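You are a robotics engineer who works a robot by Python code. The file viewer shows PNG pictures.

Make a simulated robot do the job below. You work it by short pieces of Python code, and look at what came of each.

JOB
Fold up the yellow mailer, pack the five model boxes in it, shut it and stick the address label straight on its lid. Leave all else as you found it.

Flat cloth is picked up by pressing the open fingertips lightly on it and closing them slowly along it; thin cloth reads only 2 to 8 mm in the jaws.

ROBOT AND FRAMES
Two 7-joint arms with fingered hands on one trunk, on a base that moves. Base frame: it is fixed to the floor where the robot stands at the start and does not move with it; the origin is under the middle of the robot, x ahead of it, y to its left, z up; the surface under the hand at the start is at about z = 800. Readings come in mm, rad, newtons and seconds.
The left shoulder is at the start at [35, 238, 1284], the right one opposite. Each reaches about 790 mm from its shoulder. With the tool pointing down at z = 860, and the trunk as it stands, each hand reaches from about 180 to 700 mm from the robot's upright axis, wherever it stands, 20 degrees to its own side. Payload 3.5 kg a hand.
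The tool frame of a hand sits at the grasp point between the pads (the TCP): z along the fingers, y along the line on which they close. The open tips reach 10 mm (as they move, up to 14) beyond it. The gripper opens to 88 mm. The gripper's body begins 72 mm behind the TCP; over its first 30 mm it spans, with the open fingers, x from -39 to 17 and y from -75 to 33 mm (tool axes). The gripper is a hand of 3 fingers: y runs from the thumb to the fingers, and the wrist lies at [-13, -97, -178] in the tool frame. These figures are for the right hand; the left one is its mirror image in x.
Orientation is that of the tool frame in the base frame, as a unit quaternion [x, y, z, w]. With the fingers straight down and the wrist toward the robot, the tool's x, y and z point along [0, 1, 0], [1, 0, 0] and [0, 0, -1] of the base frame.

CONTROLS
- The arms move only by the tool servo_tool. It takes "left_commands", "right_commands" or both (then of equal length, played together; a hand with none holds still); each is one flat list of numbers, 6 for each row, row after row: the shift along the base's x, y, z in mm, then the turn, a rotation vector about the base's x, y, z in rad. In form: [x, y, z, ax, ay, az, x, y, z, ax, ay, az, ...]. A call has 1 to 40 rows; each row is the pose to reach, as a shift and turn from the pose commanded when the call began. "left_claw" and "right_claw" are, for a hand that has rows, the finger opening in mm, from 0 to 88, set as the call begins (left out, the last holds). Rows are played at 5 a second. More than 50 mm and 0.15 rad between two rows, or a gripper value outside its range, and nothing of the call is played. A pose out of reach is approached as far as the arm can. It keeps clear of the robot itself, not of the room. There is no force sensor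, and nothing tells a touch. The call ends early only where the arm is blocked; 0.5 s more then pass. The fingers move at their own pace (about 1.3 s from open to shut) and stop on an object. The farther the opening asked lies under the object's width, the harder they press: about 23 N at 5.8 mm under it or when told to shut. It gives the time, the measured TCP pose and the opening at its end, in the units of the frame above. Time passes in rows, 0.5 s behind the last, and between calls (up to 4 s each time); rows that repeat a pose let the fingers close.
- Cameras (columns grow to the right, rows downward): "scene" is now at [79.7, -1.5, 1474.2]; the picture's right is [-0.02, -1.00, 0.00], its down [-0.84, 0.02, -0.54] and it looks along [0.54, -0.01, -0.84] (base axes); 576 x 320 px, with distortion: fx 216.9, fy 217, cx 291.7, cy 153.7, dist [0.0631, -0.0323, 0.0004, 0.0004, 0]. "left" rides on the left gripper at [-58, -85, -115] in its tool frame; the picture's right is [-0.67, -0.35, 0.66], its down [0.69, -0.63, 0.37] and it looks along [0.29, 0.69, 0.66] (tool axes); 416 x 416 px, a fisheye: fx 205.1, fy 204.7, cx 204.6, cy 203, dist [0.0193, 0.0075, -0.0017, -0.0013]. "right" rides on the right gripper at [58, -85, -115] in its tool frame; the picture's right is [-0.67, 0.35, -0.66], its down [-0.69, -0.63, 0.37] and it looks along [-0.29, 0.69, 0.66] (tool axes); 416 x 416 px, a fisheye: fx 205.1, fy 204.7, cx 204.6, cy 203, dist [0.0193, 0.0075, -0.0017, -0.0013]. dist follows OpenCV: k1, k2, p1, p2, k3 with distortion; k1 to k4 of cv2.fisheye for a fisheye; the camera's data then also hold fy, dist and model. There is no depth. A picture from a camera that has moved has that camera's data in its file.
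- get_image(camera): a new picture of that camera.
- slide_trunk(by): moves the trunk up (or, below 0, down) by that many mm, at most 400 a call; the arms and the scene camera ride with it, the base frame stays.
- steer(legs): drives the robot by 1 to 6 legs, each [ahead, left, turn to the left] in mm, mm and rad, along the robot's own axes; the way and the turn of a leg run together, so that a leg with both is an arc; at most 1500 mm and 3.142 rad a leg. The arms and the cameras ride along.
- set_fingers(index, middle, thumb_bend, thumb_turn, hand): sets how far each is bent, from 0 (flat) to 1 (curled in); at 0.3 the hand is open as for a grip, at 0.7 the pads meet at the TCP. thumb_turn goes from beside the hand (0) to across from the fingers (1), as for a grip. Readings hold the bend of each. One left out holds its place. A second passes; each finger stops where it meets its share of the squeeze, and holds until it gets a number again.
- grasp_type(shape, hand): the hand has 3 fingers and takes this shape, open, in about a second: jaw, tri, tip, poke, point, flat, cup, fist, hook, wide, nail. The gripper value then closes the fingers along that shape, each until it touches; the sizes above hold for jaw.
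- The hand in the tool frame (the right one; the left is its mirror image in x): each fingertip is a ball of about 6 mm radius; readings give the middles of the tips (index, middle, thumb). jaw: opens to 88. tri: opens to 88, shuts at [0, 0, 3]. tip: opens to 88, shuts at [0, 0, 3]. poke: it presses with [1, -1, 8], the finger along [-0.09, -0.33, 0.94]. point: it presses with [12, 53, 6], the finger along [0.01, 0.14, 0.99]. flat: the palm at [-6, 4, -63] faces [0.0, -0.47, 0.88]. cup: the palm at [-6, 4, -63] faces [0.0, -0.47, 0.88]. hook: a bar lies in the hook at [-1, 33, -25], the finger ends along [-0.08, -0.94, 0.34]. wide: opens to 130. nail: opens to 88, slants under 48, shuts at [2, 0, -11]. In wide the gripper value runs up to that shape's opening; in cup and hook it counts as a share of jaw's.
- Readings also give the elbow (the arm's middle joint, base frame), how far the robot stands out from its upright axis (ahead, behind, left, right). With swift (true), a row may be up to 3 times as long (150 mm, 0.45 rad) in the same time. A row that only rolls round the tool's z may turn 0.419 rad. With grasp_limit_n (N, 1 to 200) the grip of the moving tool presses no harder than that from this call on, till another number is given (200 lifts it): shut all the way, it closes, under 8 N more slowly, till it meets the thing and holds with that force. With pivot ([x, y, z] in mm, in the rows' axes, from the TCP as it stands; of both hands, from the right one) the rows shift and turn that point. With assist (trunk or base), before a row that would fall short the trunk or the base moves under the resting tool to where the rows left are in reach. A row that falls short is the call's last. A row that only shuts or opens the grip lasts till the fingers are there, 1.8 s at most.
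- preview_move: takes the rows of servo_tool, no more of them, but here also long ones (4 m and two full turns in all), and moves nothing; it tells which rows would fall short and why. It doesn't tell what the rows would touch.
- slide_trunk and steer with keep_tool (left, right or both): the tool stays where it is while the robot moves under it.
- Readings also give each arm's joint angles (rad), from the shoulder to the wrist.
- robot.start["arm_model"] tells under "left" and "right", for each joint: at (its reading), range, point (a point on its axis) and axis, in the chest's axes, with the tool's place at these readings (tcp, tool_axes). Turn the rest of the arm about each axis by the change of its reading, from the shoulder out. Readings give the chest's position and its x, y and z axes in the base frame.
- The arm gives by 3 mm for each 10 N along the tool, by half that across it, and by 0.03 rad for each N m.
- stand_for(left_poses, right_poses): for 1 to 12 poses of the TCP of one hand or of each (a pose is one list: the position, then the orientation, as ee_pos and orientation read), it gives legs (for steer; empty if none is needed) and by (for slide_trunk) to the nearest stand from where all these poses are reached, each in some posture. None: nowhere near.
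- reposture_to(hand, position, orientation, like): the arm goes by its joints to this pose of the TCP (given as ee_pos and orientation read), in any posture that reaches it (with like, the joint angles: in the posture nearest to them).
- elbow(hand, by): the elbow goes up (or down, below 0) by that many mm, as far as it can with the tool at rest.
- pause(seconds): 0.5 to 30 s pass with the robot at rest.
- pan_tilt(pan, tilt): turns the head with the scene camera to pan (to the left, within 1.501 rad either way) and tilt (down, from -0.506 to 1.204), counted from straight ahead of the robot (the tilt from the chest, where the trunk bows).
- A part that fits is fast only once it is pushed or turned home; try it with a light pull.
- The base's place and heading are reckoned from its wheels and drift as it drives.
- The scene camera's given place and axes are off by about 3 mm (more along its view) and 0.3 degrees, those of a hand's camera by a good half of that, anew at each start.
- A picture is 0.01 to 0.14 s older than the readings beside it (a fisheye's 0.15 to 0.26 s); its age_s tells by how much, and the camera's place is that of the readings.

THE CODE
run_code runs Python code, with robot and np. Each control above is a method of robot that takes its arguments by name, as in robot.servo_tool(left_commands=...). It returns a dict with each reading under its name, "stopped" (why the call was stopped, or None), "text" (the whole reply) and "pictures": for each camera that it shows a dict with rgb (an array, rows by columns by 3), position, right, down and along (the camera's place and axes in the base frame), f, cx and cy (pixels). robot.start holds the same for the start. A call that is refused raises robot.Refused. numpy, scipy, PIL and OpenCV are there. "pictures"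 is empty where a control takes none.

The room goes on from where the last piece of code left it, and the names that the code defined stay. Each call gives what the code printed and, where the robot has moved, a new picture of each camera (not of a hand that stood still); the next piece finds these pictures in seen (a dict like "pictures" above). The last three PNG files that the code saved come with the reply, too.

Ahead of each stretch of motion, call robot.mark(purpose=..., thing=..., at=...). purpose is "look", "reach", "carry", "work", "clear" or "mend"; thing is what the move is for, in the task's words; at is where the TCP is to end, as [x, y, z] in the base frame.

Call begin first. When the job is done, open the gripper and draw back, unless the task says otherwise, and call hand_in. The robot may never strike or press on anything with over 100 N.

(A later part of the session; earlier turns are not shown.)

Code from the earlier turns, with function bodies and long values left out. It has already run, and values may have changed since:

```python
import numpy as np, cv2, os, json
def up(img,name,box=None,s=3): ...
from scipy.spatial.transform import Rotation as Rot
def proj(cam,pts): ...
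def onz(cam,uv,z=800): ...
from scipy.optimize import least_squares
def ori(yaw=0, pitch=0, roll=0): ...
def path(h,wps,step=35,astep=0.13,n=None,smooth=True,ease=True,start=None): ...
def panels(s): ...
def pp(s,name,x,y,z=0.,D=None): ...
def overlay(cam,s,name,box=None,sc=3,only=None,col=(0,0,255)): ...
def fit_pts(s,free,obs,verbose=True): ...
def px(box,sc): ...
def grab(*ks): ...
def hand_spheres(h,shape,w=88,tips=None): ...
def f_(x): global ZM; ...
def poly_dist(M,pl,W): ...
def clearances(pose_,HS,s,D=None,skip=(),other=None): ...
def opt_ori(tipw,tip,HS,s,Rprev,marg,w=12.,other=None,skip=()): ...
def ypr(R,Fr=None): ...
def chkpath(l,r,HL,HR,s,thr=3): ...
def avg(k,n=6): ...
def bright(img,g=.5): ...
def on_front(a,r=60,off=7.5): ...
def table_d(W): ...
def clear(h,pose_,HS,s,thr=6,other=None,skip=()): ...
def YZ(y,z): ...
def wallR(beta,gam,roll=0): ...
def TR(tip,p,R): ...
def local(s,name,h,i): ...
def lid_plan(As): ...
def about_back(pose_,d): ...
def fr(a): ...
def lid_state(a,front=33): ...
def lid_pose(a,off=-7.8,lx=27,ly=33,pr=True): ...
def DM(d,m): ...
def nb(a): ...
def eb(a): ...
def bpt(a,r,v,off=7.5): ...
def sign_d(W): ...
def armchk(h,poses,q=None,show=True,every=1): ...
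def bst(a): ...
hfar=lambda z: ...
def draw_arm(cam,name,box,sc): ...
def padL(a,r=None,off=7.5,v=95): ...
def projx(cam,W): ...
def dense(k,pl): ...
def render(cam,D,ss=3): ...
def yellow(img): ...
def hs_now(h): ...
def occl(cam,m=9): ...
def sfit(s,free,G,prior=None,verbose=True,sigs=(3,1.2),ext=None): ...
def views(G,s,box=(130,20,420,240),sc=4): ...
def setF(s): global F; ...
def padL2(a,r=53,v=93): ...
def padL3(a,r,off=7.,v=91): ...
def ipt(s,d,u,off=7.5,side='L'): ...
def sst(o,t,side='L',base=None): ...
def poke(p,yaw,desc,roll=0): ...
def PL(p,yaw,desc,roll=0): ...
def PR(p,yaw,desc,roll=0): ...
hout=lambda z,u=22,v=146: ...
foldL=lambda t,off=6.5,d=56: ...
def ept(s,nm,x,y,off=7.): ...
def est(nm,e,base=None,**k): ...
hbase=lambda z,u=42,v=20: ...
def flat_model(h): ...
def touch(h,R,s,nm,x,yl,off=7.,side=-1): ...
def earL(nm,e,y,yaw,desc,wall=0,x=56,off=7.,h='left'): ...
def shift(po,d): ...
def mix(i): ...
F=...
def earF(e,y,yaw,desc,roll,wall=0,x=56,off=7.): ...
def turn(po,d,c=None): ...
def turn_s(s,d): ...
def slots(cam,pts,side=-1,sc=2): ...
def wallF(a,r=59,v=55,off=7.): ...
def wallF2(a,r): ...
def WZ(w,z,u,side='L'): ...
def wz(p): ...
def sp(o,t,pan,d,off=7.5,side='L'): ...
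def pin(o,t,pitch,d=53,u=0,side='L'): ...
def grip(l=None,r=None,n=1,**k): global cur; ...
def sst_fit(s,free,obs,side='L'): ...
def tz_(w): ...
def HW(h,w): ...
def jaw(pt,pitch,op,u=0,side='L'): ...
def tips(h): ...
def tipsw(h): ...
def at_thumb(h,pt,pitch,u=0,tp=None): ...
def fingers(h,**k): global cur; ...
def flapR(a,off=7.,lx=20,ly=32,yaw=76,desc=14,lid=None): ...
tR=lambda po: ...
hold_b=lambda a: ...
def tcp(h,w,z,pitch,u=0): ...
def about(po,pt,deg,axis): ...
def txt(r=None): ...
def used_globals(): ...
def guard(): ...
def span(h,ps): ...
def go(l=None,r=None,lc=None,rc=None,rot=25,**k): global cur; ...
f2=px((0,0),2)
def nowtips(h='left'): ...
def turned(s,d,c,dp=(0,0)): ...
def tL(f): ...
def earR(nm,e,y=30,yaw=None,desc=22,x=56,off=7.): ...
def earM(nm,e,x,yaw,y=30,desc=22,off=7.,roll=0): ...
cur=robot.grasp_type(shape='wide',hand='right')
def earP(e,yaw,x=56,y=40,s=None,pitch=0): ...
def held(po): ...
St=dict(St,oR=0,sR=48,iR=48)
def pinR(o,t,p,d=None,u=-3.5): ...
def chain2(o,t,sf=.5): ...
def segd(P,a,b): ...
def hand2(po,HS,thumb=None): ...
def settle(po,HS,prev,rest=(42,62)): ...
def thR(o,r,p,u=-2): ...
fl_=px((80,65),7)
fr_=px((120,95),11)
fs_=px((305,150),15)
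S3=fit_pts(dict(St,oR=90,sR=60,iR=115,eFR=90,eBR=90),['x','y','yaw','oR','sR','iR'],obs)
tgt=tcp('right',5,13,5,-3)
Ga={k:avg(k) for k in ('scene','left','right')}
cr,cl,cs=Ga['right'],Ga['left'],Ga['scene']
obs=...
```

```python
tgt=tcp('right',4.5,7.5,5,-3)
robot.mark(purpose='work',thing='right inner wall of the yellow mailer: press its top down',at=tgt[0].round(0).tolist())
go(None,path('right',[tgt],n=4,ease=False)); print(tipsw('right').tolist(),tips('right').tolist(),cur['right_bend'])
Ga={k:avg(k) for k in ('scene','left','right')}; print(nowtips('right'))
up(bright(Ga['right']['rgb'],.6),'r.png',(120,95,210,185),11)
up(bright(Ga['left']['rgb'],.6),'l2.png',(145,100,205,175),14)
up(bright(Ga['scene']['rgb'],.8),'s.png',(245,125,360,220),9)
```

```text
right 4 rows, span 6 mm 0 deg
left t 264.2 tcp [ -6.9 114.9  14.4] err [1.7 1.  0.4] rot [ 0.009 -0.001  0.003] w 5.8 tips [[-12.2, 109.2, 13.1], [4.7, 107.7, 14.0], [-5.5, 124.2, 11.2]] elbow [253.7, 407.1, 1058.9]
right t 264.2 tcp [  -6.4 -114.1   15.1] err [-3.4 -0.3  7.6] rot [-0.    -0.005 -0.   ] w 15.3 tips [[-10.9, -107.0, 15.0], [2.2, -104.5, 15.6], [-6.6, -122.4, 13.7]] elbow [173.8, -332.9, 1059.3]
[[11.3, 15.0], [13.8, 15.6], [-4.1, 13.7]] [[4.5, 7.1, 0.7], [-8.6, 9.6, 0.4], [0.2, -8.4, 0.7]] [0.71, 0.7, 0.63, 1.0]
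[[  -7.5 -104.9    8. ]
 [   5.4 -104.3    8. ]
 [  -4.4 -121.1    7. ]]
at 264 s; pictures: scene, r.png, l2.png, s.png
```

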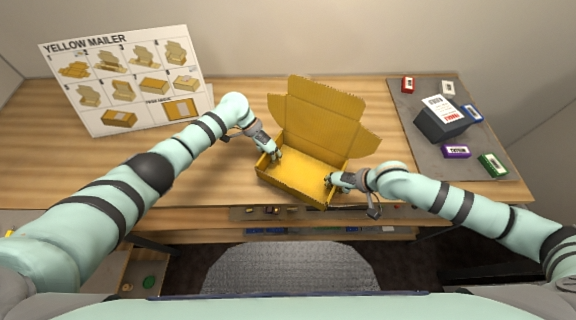

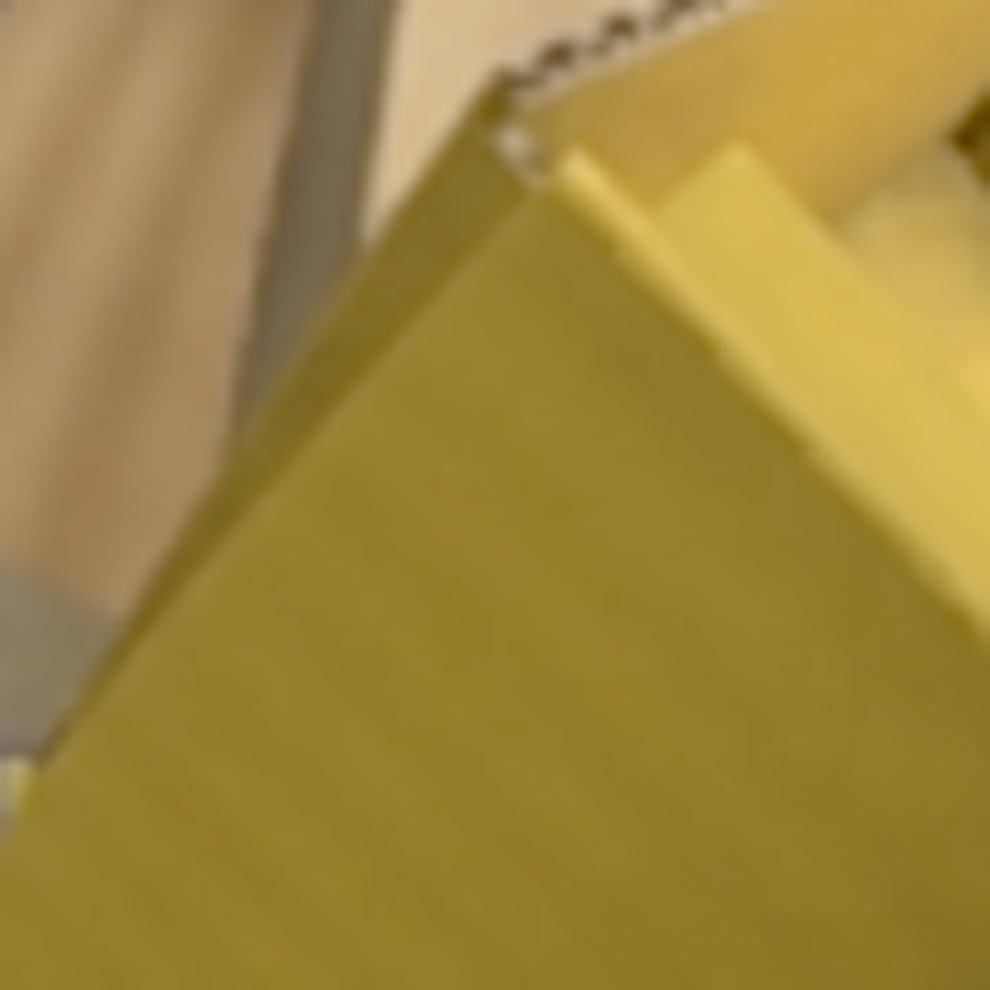

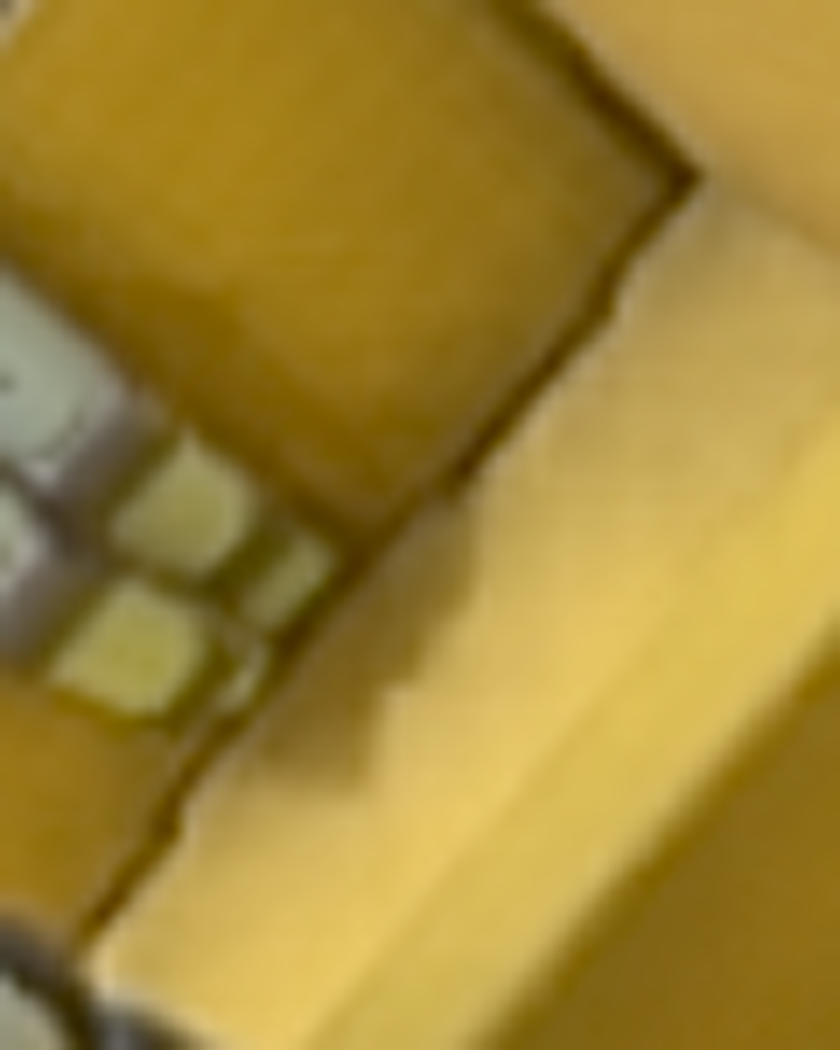

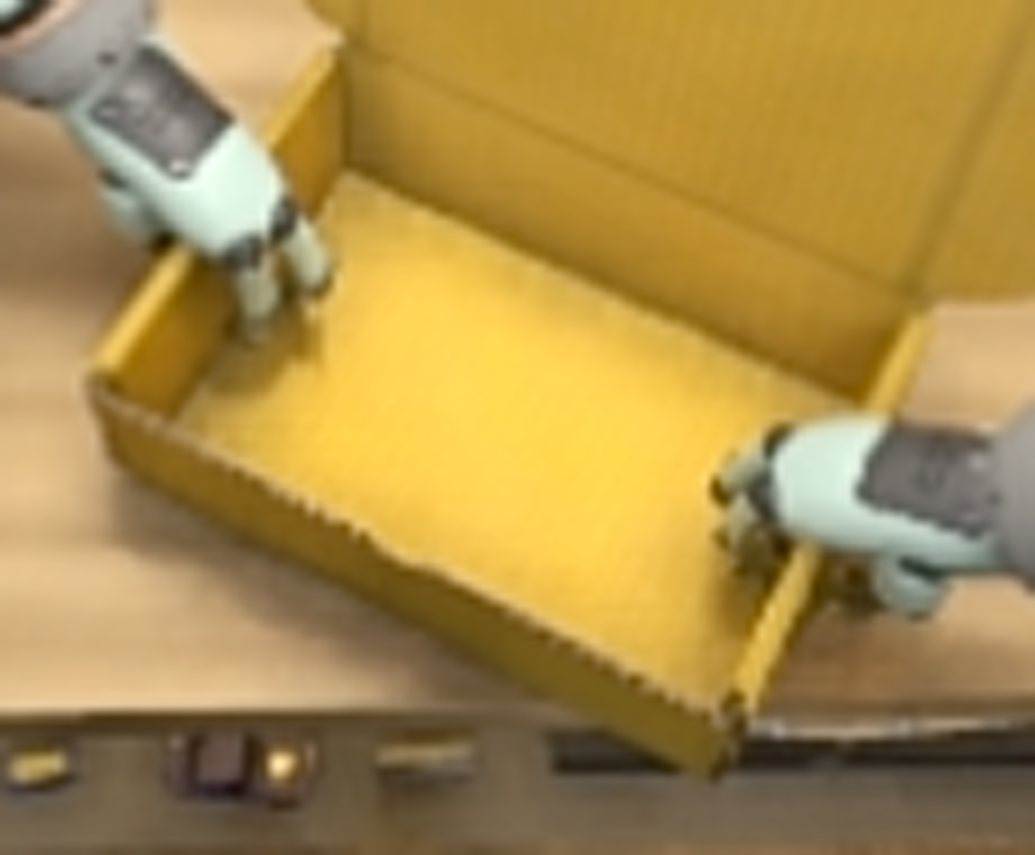

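```python
cs=avg('scene',10); up(cs['rgb'],'s.png',(375,60,535,200),7)
print(cs['position'])
for k in ('left','right'): up(Ga[k]['rgb'],k+'.png',None,2)
```

```text
[  88.69686073  118.99684039 1443.29892151]
at 264 s; pictures: s.png, left.png, right.png
```

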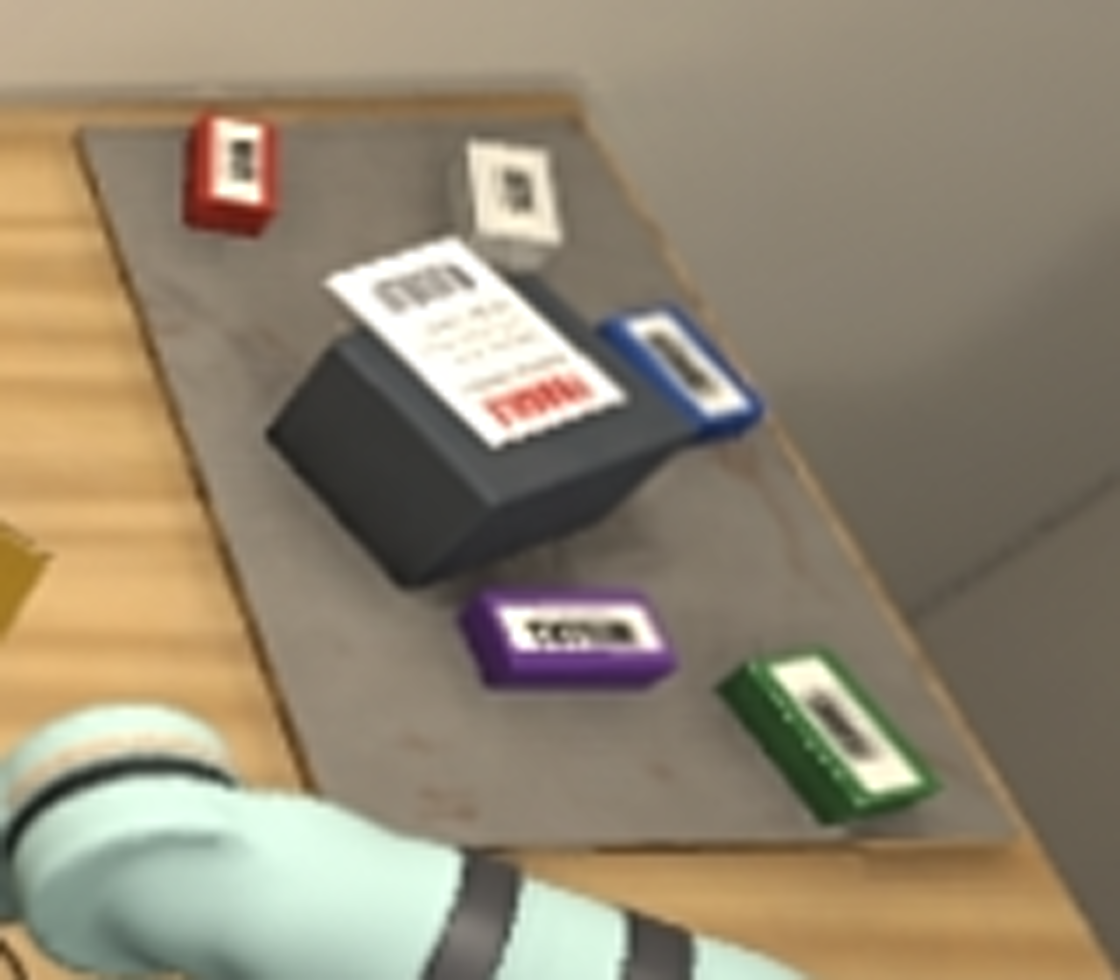

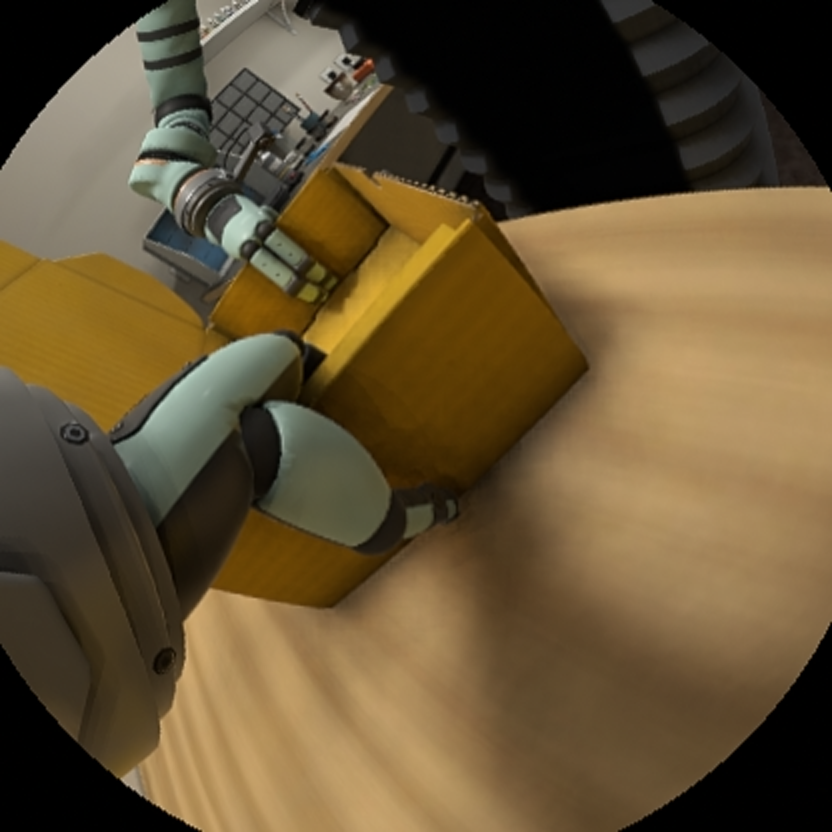

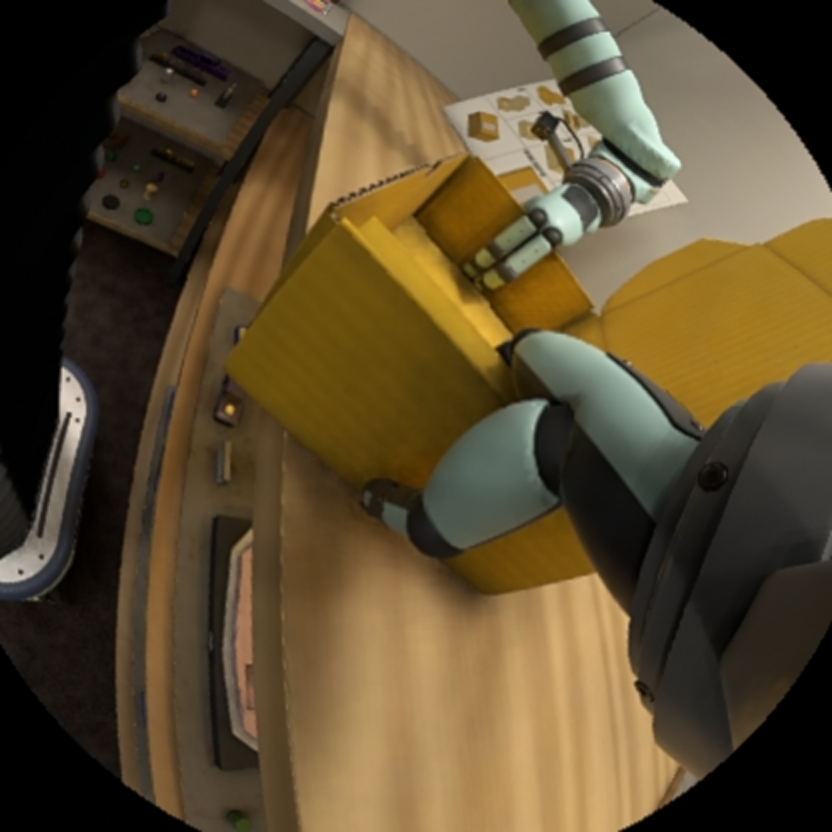

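```python
f7=px((375,60),7); ZMAT=804.
def cub_pts(c,z0=None):
    x,y,yaw,L_,W_,H_=c; Rz=Rot.from_euler('z',yaw,degrees=True).as_matrix(); z0=ZMAT if z0 is None else z0
    return {(a,b,k):np.array([x,y,z0])+Rz@[a*L_/2,b*W_/2,k*H_] for a in(1,-1) for b in(1,-1) for k in(0,1)}
def fit_cub(c0,obs,name=''):
    def f(c): P_=cub_pts(c); return np.concatenate([proj(cam,P_[k])-uv for cam,uv,k in obs])
    r=least_squares(f,c0,loss='soft_l1'); print(name,r.x.round(1),'res',np.abs(r.fun).max().round(1)); return r.x
O={'red':([834,-295,0,75,45,35],[((203,112),(1,1,1)),((277,122),(1,-1,1)),((277,213),(-1,-1,1)),((197,203),(-1,1,1)),((184,222),(-1,1,0)),((260,238),(-1,-1,0))]),
'white':([824,-444,0,75,45,35],[((467,140),(1,1,1)),((549,147),(1,-1,1)),((564,245),(-1,-1,1)),((476,234),(-1,1,1)),((538,268),(-1,-1,0))]),
'blue':([700,-495,10,75,45,35],[((610,315),(1,1,1)),((676,300),(1,-1,1)),((765,408),(-1,-1,1)),((697,428),(-1,1,1)),((742,435),(-1,-1,0)),((597,327),(1,1,0))]),
'purple':([520,-385,90,75,45,35],[((480,587),(1,-1,1)),((642,590),(-1,-1,1)),((680,660),(-1,1,1)),((510,660),(1,1,1)),((484,688),(1,1,0)),((650,688),(-1,1,0)),((459,617),(1,-1,0))]),
'green':([480,-490,10,75,45,35],[((745,658),(1,1,1)),((830,647),(1,-1,1)),((942,788),(-1,-1,1)),((852,805),(-1,1,1)),((716,688),(1,1,0)),((822,826),(-1,1,0))]),
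'disp':([620,-340,30,110,100,85],[((338,345),(1,1,1)),((530,272),(1,-1,1)),((700,432),(-1,-1,1)),((492,508),(-1,1,1)),((267,434),(1,1,0)),((408,590),(-1,1,0))])}
CUB={k:fit_cub(c0,[(cs,f7(*p_),kk) for p_,kk in ob],k) for k,(c0,ob) in O.items()}
print('mat',[onz(cs,f7(*p_),804).round(0) for p_ in ((80,130),(580,118),(1020,835),(315,790),(470,845))])
print('label',[onz(cs,f7(*p_),ZMAT+CUB['disp'][5]).round(0) for p_ in ((323,280),(455,236),(628,398),(494,447))])
print('table far edge',[onz(cs,f7(*p_),800).round(0) for p_ in ((0,100),(580,92))],'right edge',onz(cs,f7(1110,970),800).round(0))
```

```text
red [ 853.4 -310.1  -12.1   81.2   42.6   17.2] res 0.3
white [ 836.  -458.8  -11.1   81.5   44.    18.8] res 0.4
blue [ 711.7 -514.7   12.8   80.7   36.8   14.1] res 1.0
purple [ 529.6 -399.7   94.    75.9   40.6   21.8] res 0.7
green [ 485.  -501.1   15.1   75.3   43.3   19.7] res 0.6
disp [ 635.4 -372.5   25.9  109.1  119.7   69. ] res 0.7
mat [array([ 898., -232.,  804.]), array([ 926., -535.,  804.]), array([ 445., -577.,  804.]), array([ 443., -271.,  804.]), array([ 420., -333.,  804.])]
label [array([ 702., -299.,  873.]), array([ 738., -373.,  873.]), array([ 631., -424.,  873.]), array([ 596., -353.,  873.])]
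table far edge [array([ 928., -189.,  800.]), array([ 956., -546.,  800.])] right edge [ 383. -592.  800.]
at 264 s; pictures: none, as the robot has not moved
```

```python
def wpose(p,yaw,pitch=0,roll=0): return (np.array(p,float),ori(yaw,pitch,roll))
def pl(po): return [float(v) for v in np.r_[po[0],Rot.from_matrix(po[1]).as_quat()]]
ps_R=[wpose([CUB[k][0],CUB[k][1],817],CUB[k][2],3) for k in ('red','white','blue')]+[wpose([530,-400,817],94),wpose([485,-501,817],15),wpose([484,-10,817],5),wpose([496,-150,817],5)]
r_=robot.stand_for(right_poses=[pl(q) for q in ps_R]); print(r_['text'])
r_=robot.stand_for(right_poses=[pl(q) for q in ps_R[:1]]); print(r_['text'])
up(bright(cs['rgb'],.5),'s.png',None,2)
for uv in ((452,268),(500,262),(576,262)):
    print(uv,[onz(cs,np.array(uv,float),z_).round(0) for z_ in (0,300,600)])
print(cur['stands out'])
```

```text
legs: [[0.0, -300.0, 0.0], [0.0, 0.0, 0.262]]
by: -200.0
legs: [[0.0, -225.0, 0.0], [0.0, 0.0, 0.262]]
by: -300.0
(452, 268) [array([ 275., -798.,    0.]), array([ 236., -607.,  300.]), array([ 198., -417.,  600.])]
(500, 262) [array([  329., -1087.,     0.]), array([ 279., -836.,  300.]), array([ 229., -586.,  600.])]
(576, 262) [array([  348., -1571.,     0.]), array([  294., -1220.,   300.]), array([ 240., -868.,  600.])]
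[584.0, 248.0, 348.0, 533.0]
at 264 s; pictures: scene, s.png
```

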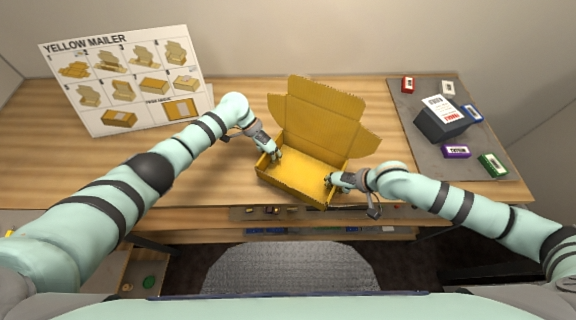

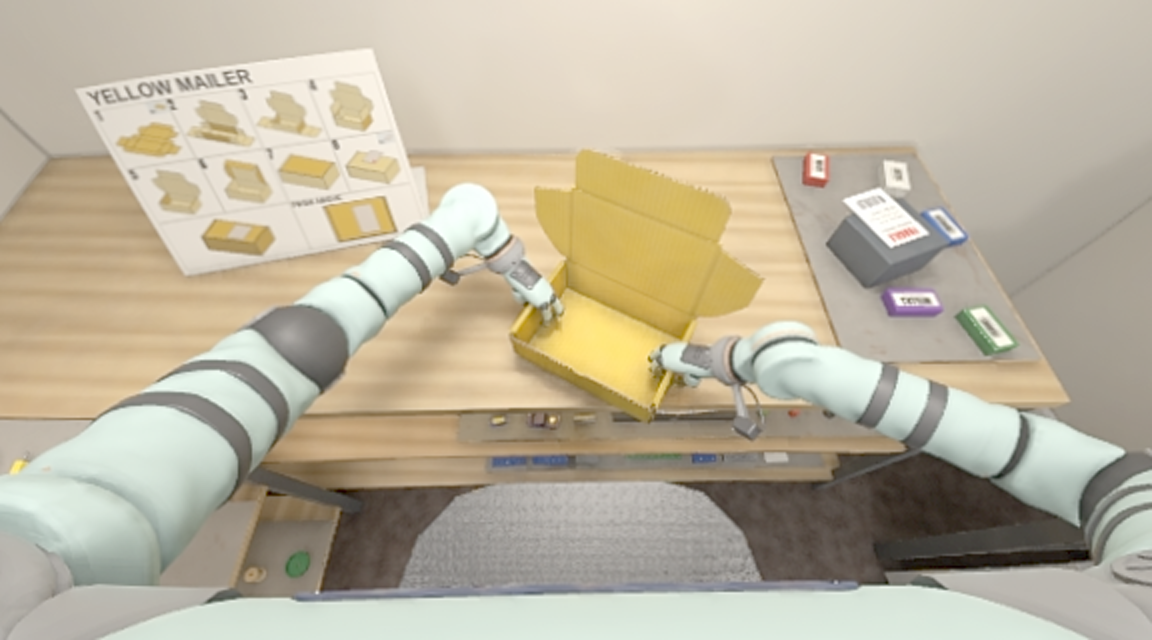

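```python
for dx,dy in ((25,260),(25,230),(0,260),(40,260),(40,200)):
    d=Rot.from_euler('z',.091).apply([dx,-dy,0]); out=[]
    for k,pt in (('red',5),('white',5)):
        r_=robot.stand_for(right_poses=[pl(wpose(np.array([CUB[k][0],CUB[k][1],817])-d,CUB[k][2],pt))]); out.append(r_['text'].replace('\n',' '))
    print(dx,dy,out)
```

```text
25 260 ['legs: [[0.0, 0.0, 0.262]] by: -300.0', 'legs: [[0.0, 0.0, 0.262]] by: -300.0']
25 230 ['legs: [[0.0, 0.0, 0.262]] by: -300.0', 'legs: [[0.0, -75.0, 0.0], [0.0, 0.0, 0.262]] by: -300.0']
0 260 ['legs: [[0.0, 0.0, 0.262]] by: -300.0', 'legs: [[0.0, -75.0, 0.0], [0.0, 0.0, 0.262]] by: -300.0']
40 260 ['legs: [[0.0, 0.0, 0.262]] by: -300.0', 'legs: [[0.0, 0.0, 0.262]] by: -300.0']
40 200 ['legs: [[0.0, 0.0, 0.262]] by: -300.0', 'legs: [[0.0, -75.0, 0.0], [0.0, 0.0, 0.262]] by: -300.0']
at 264 s; pictures: scene
```

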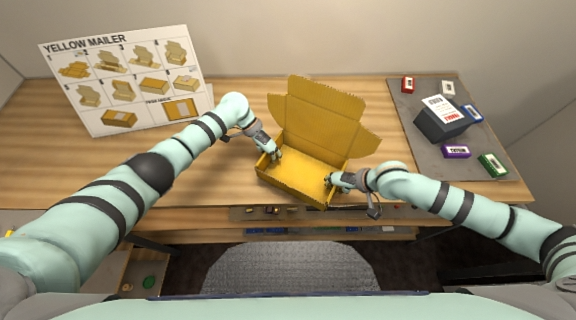

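```python
import inspect
St.update(oR=90,sR=90,iR=90,eFR=90,eBR=90,x=411,y=113,yaw=-24.7)
G={k:avg(k,4) for k in ('scene','left','right')}
up(G['scene']['rgb'],'s.png',None,3)
up(bright(G['left']['rgb'],.7),'l.png',None,2)
up(bright(G['right']['rgb'],.7),'r.png',None,2)
```

```text
at 264 s; pictures: s.png, l.png, r.png
```

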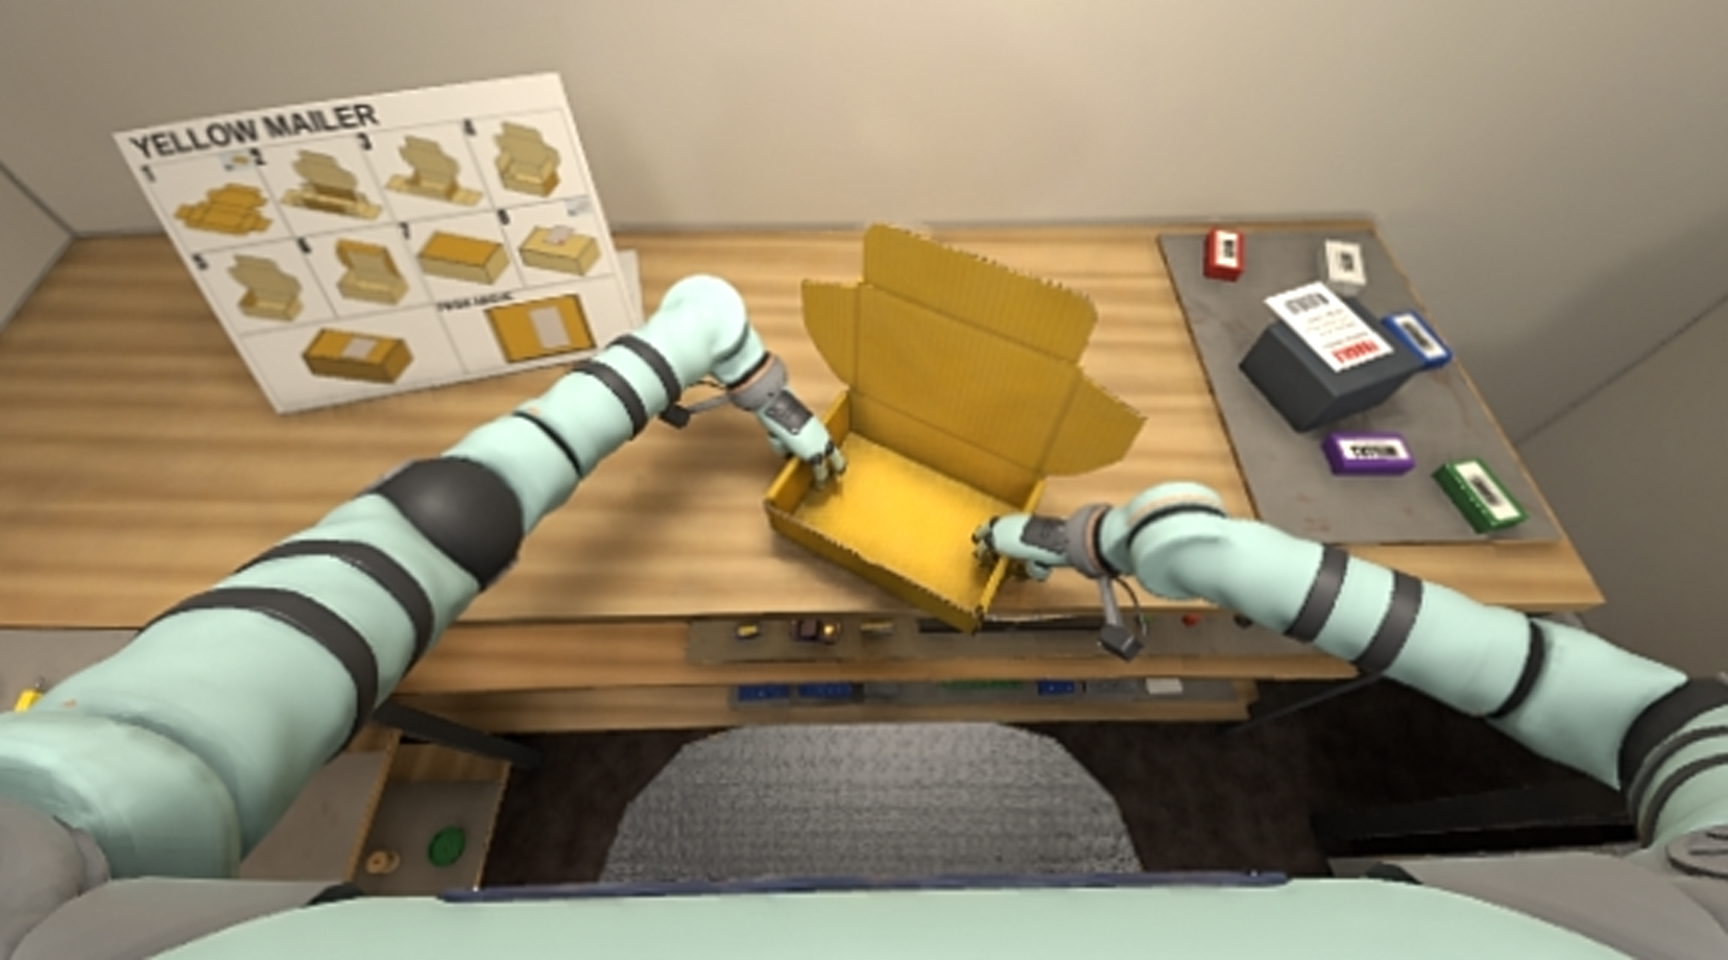

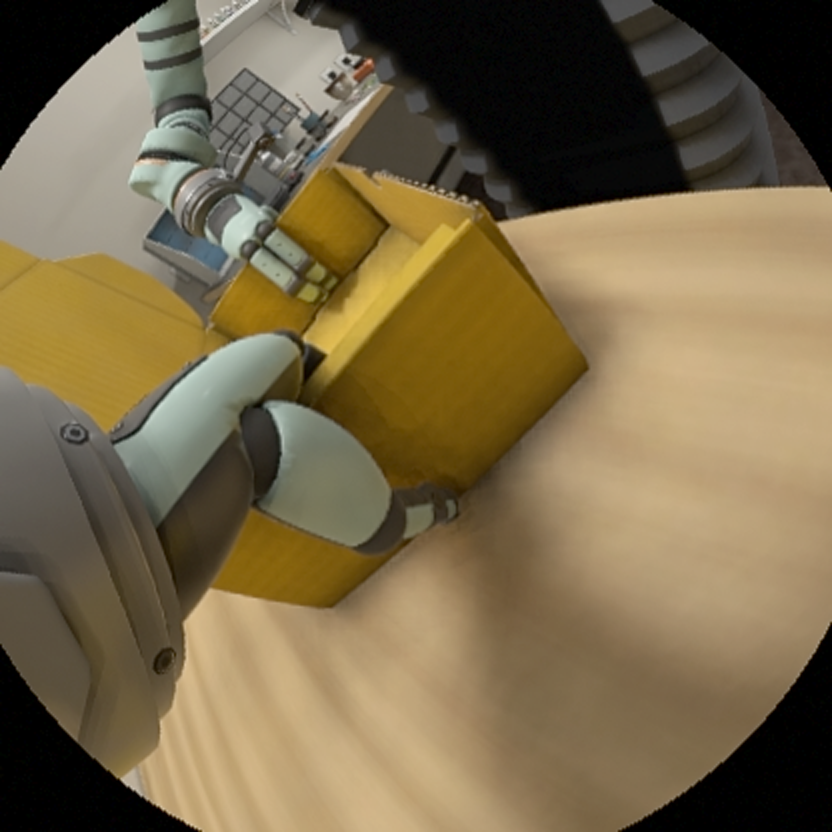

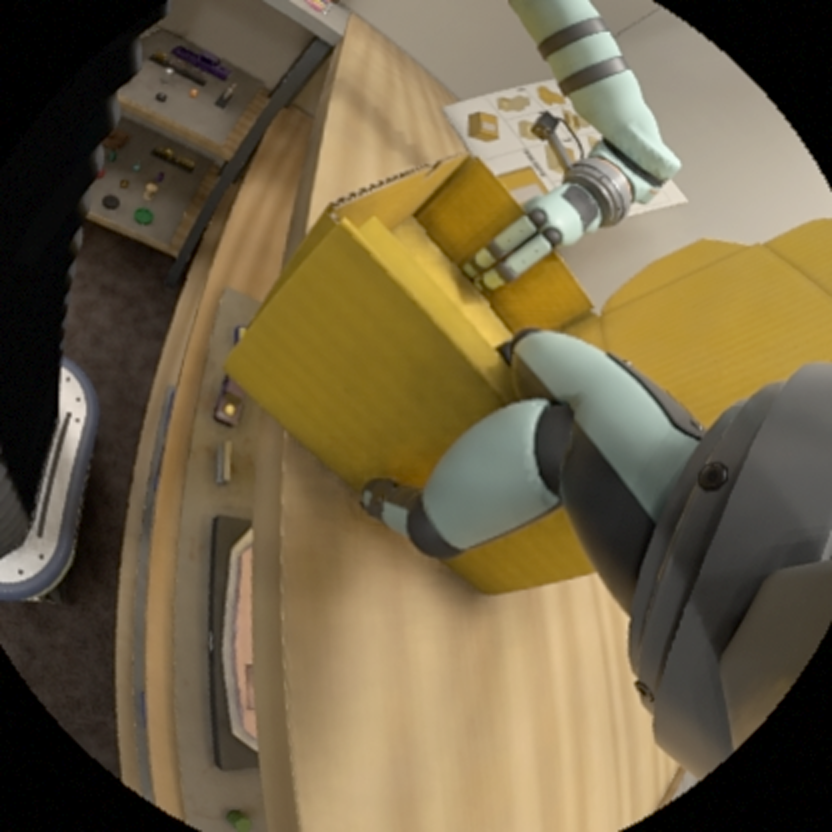

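```python
G={k:avg(k,10) for k in ('scene','left','right')}
up(bright(G['left']['rgb'],.8),'l.png',(90,70,230,210),7)
up(bright(G['right']['rgb'],.8),'r.png',(180,60,320,200),7)
up(bright(G['scene']['rgb'],.8),'s.png',(245,110,375,220),8)
```

```text
at 264 s; pictures: l.png, r.png, s.png
```

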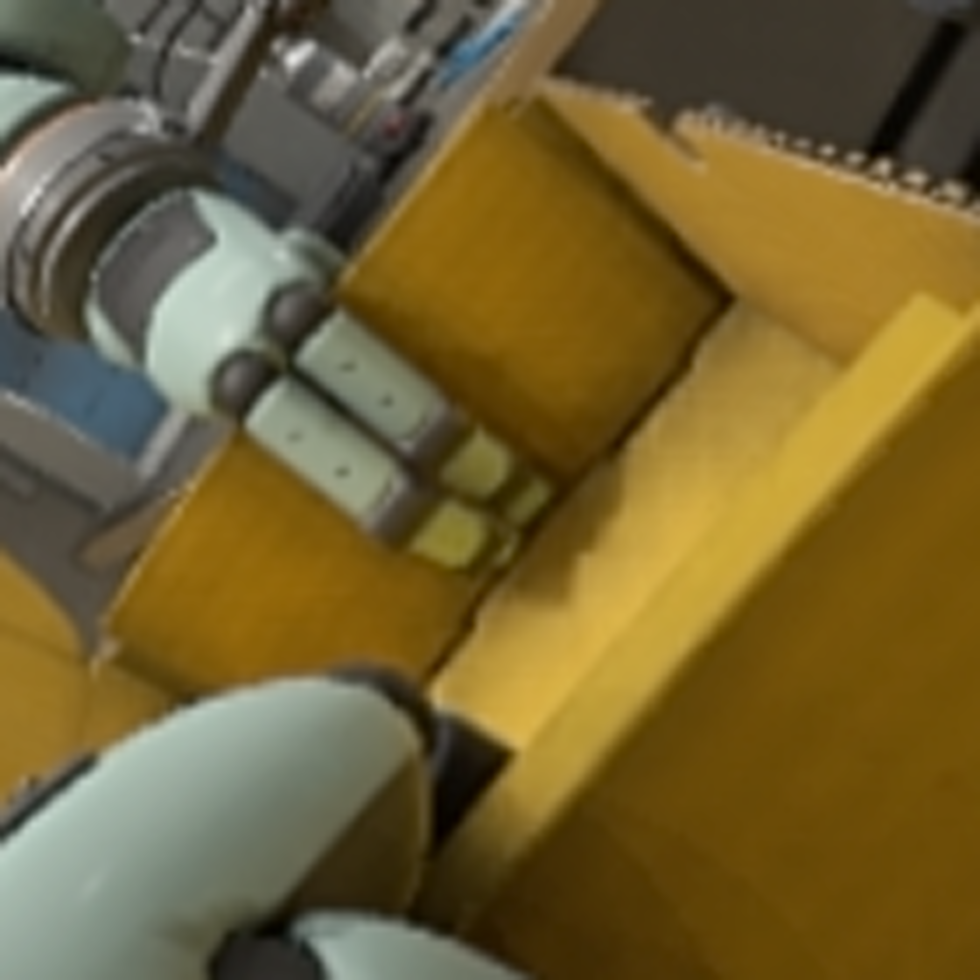

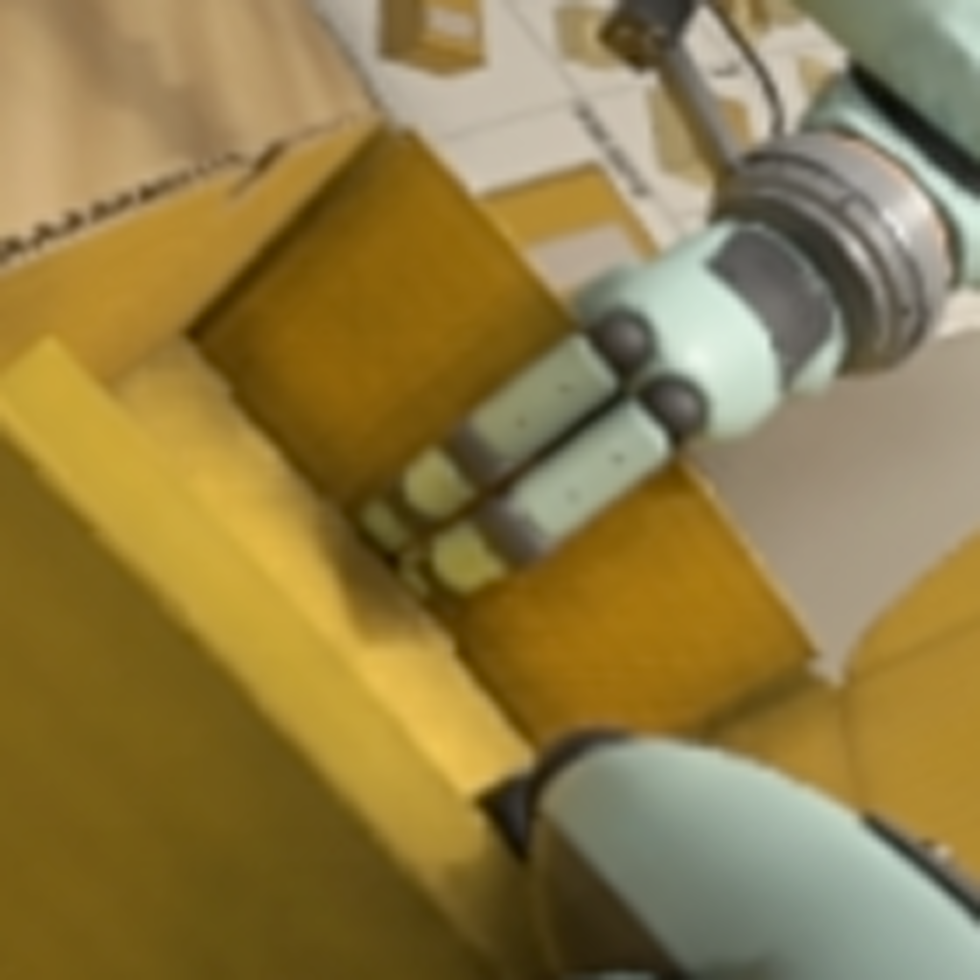

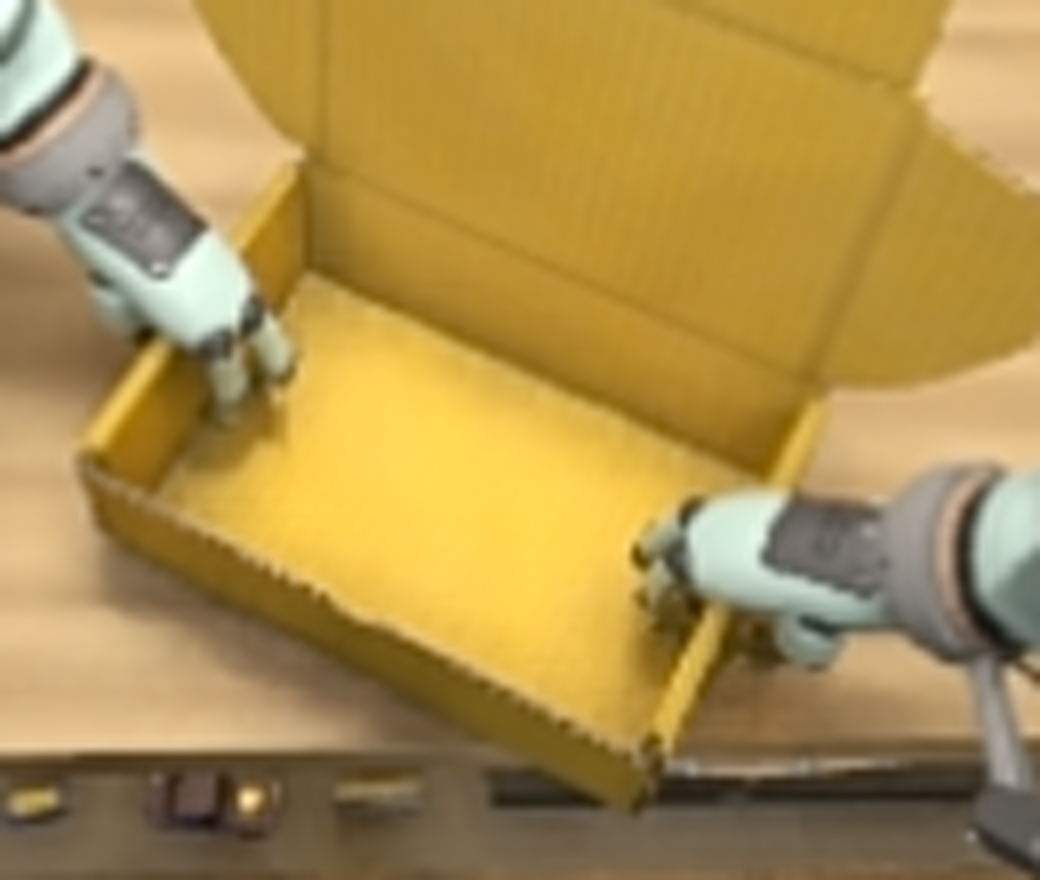

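```python
for k in ('left','right'):
    c=G[k]; print(k,F.l(c['position']).round(1))
bl=(150,90,270,210); br=(146,85,266,205)
up(bright(G['left']['rgb'],.8),'l.png',bl,8)
up(bright(G['right']['rgb'],.8),'r.png',br,8)
```

```text
left [-62.5 208.3 121.9]
right [ -62.7 -208.   122.5]
at 264 s; pictures: l.png, r.png
```

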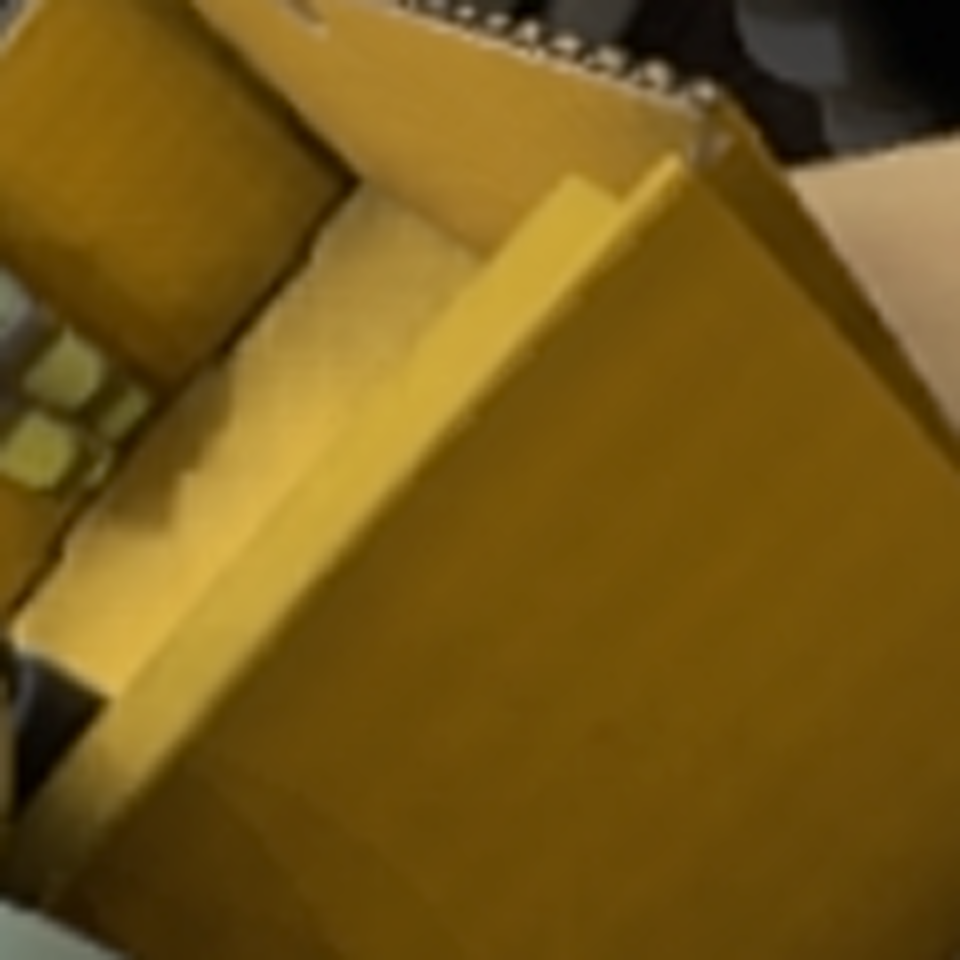

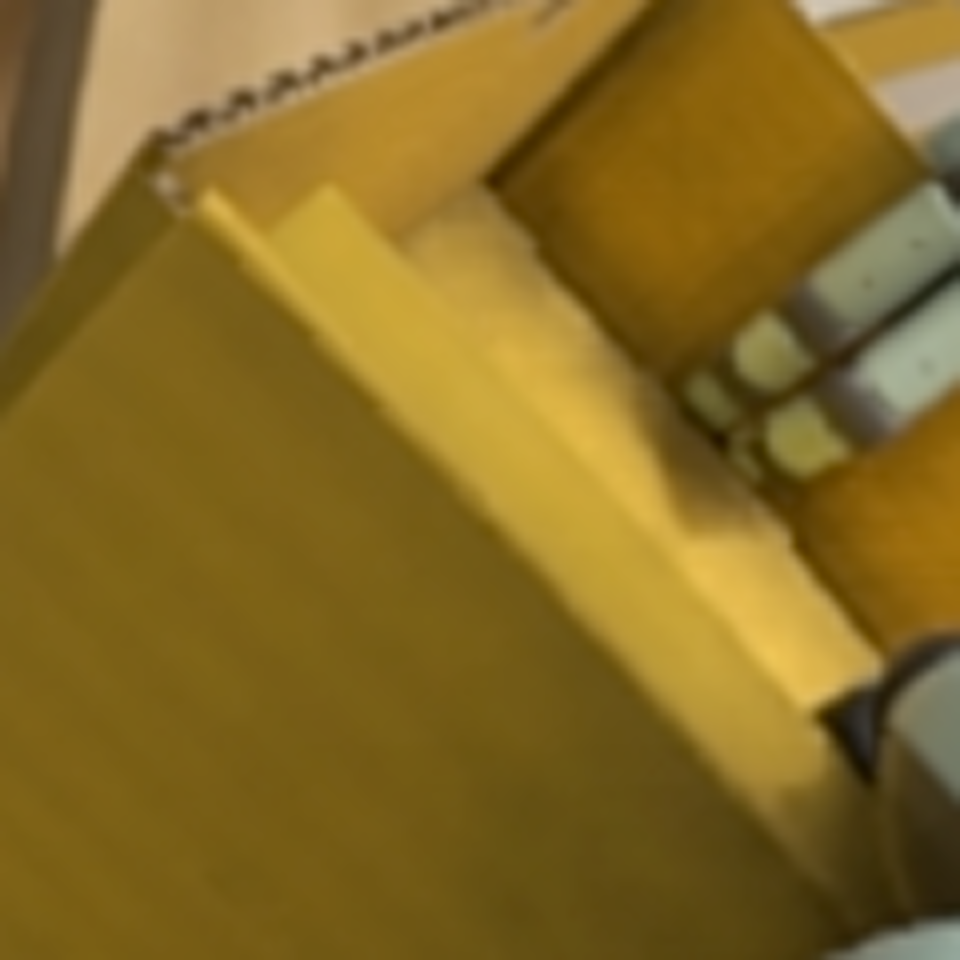

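```python
tgt=tcp('right',4.5,16.5,5,-3)
robot.mark(purpose='work',thing='right inner wall of the yellow mailer',at=[float(v) for v in tgt[0]])
r_=path('right',[tgt],n=2,ease=False)
go(r=r_+[r_[-1]]*2,rc=0)
print(cur['right_fingertips'],cur['right_bend'])
G={k:avg(k,8) for k in ('left','right')}
up(bright(G['left']['rgb'],.8),'l.png',bl,8)
up(bright(G['right']['rgb'],.8),'r.png',br,8)
```

```text
right 4 rows, span 9 mm 0 deg
left t 265.1 tcp [ -8.6 114.6  13.8] err [ 0.1  0.7 -0.2] rot [ 0.009 -0.001  0.003] w 6.3 tips [[-13.8, 106.6, 12.2], [-0.3, 108.9, 13.5], [-7.2, 124.0, 10.6]] elbow [254.2, 410.0, 1062.6]
right t 265.1 tcp [  -3.9 -115.4   16.6] err [-0.9 -1.6  0.1] rot [-0.003 -0.002 -0.002] w 14.8 tips [[-8.1, -106.4, 16.3], [4.9, -105.9, 16.1], [-4.2, -123.7, 15.2]] elbow [172.2, -331.3, 1061.7]
[[4.2, 8.9, 1.0], [-8.8, 9.4, 1.3], [0.2, -8.4, 0.7]] [0.7, 0.69, 0.64, 1.0]
at 265 s; pictures: scene, l.png, r.png
```

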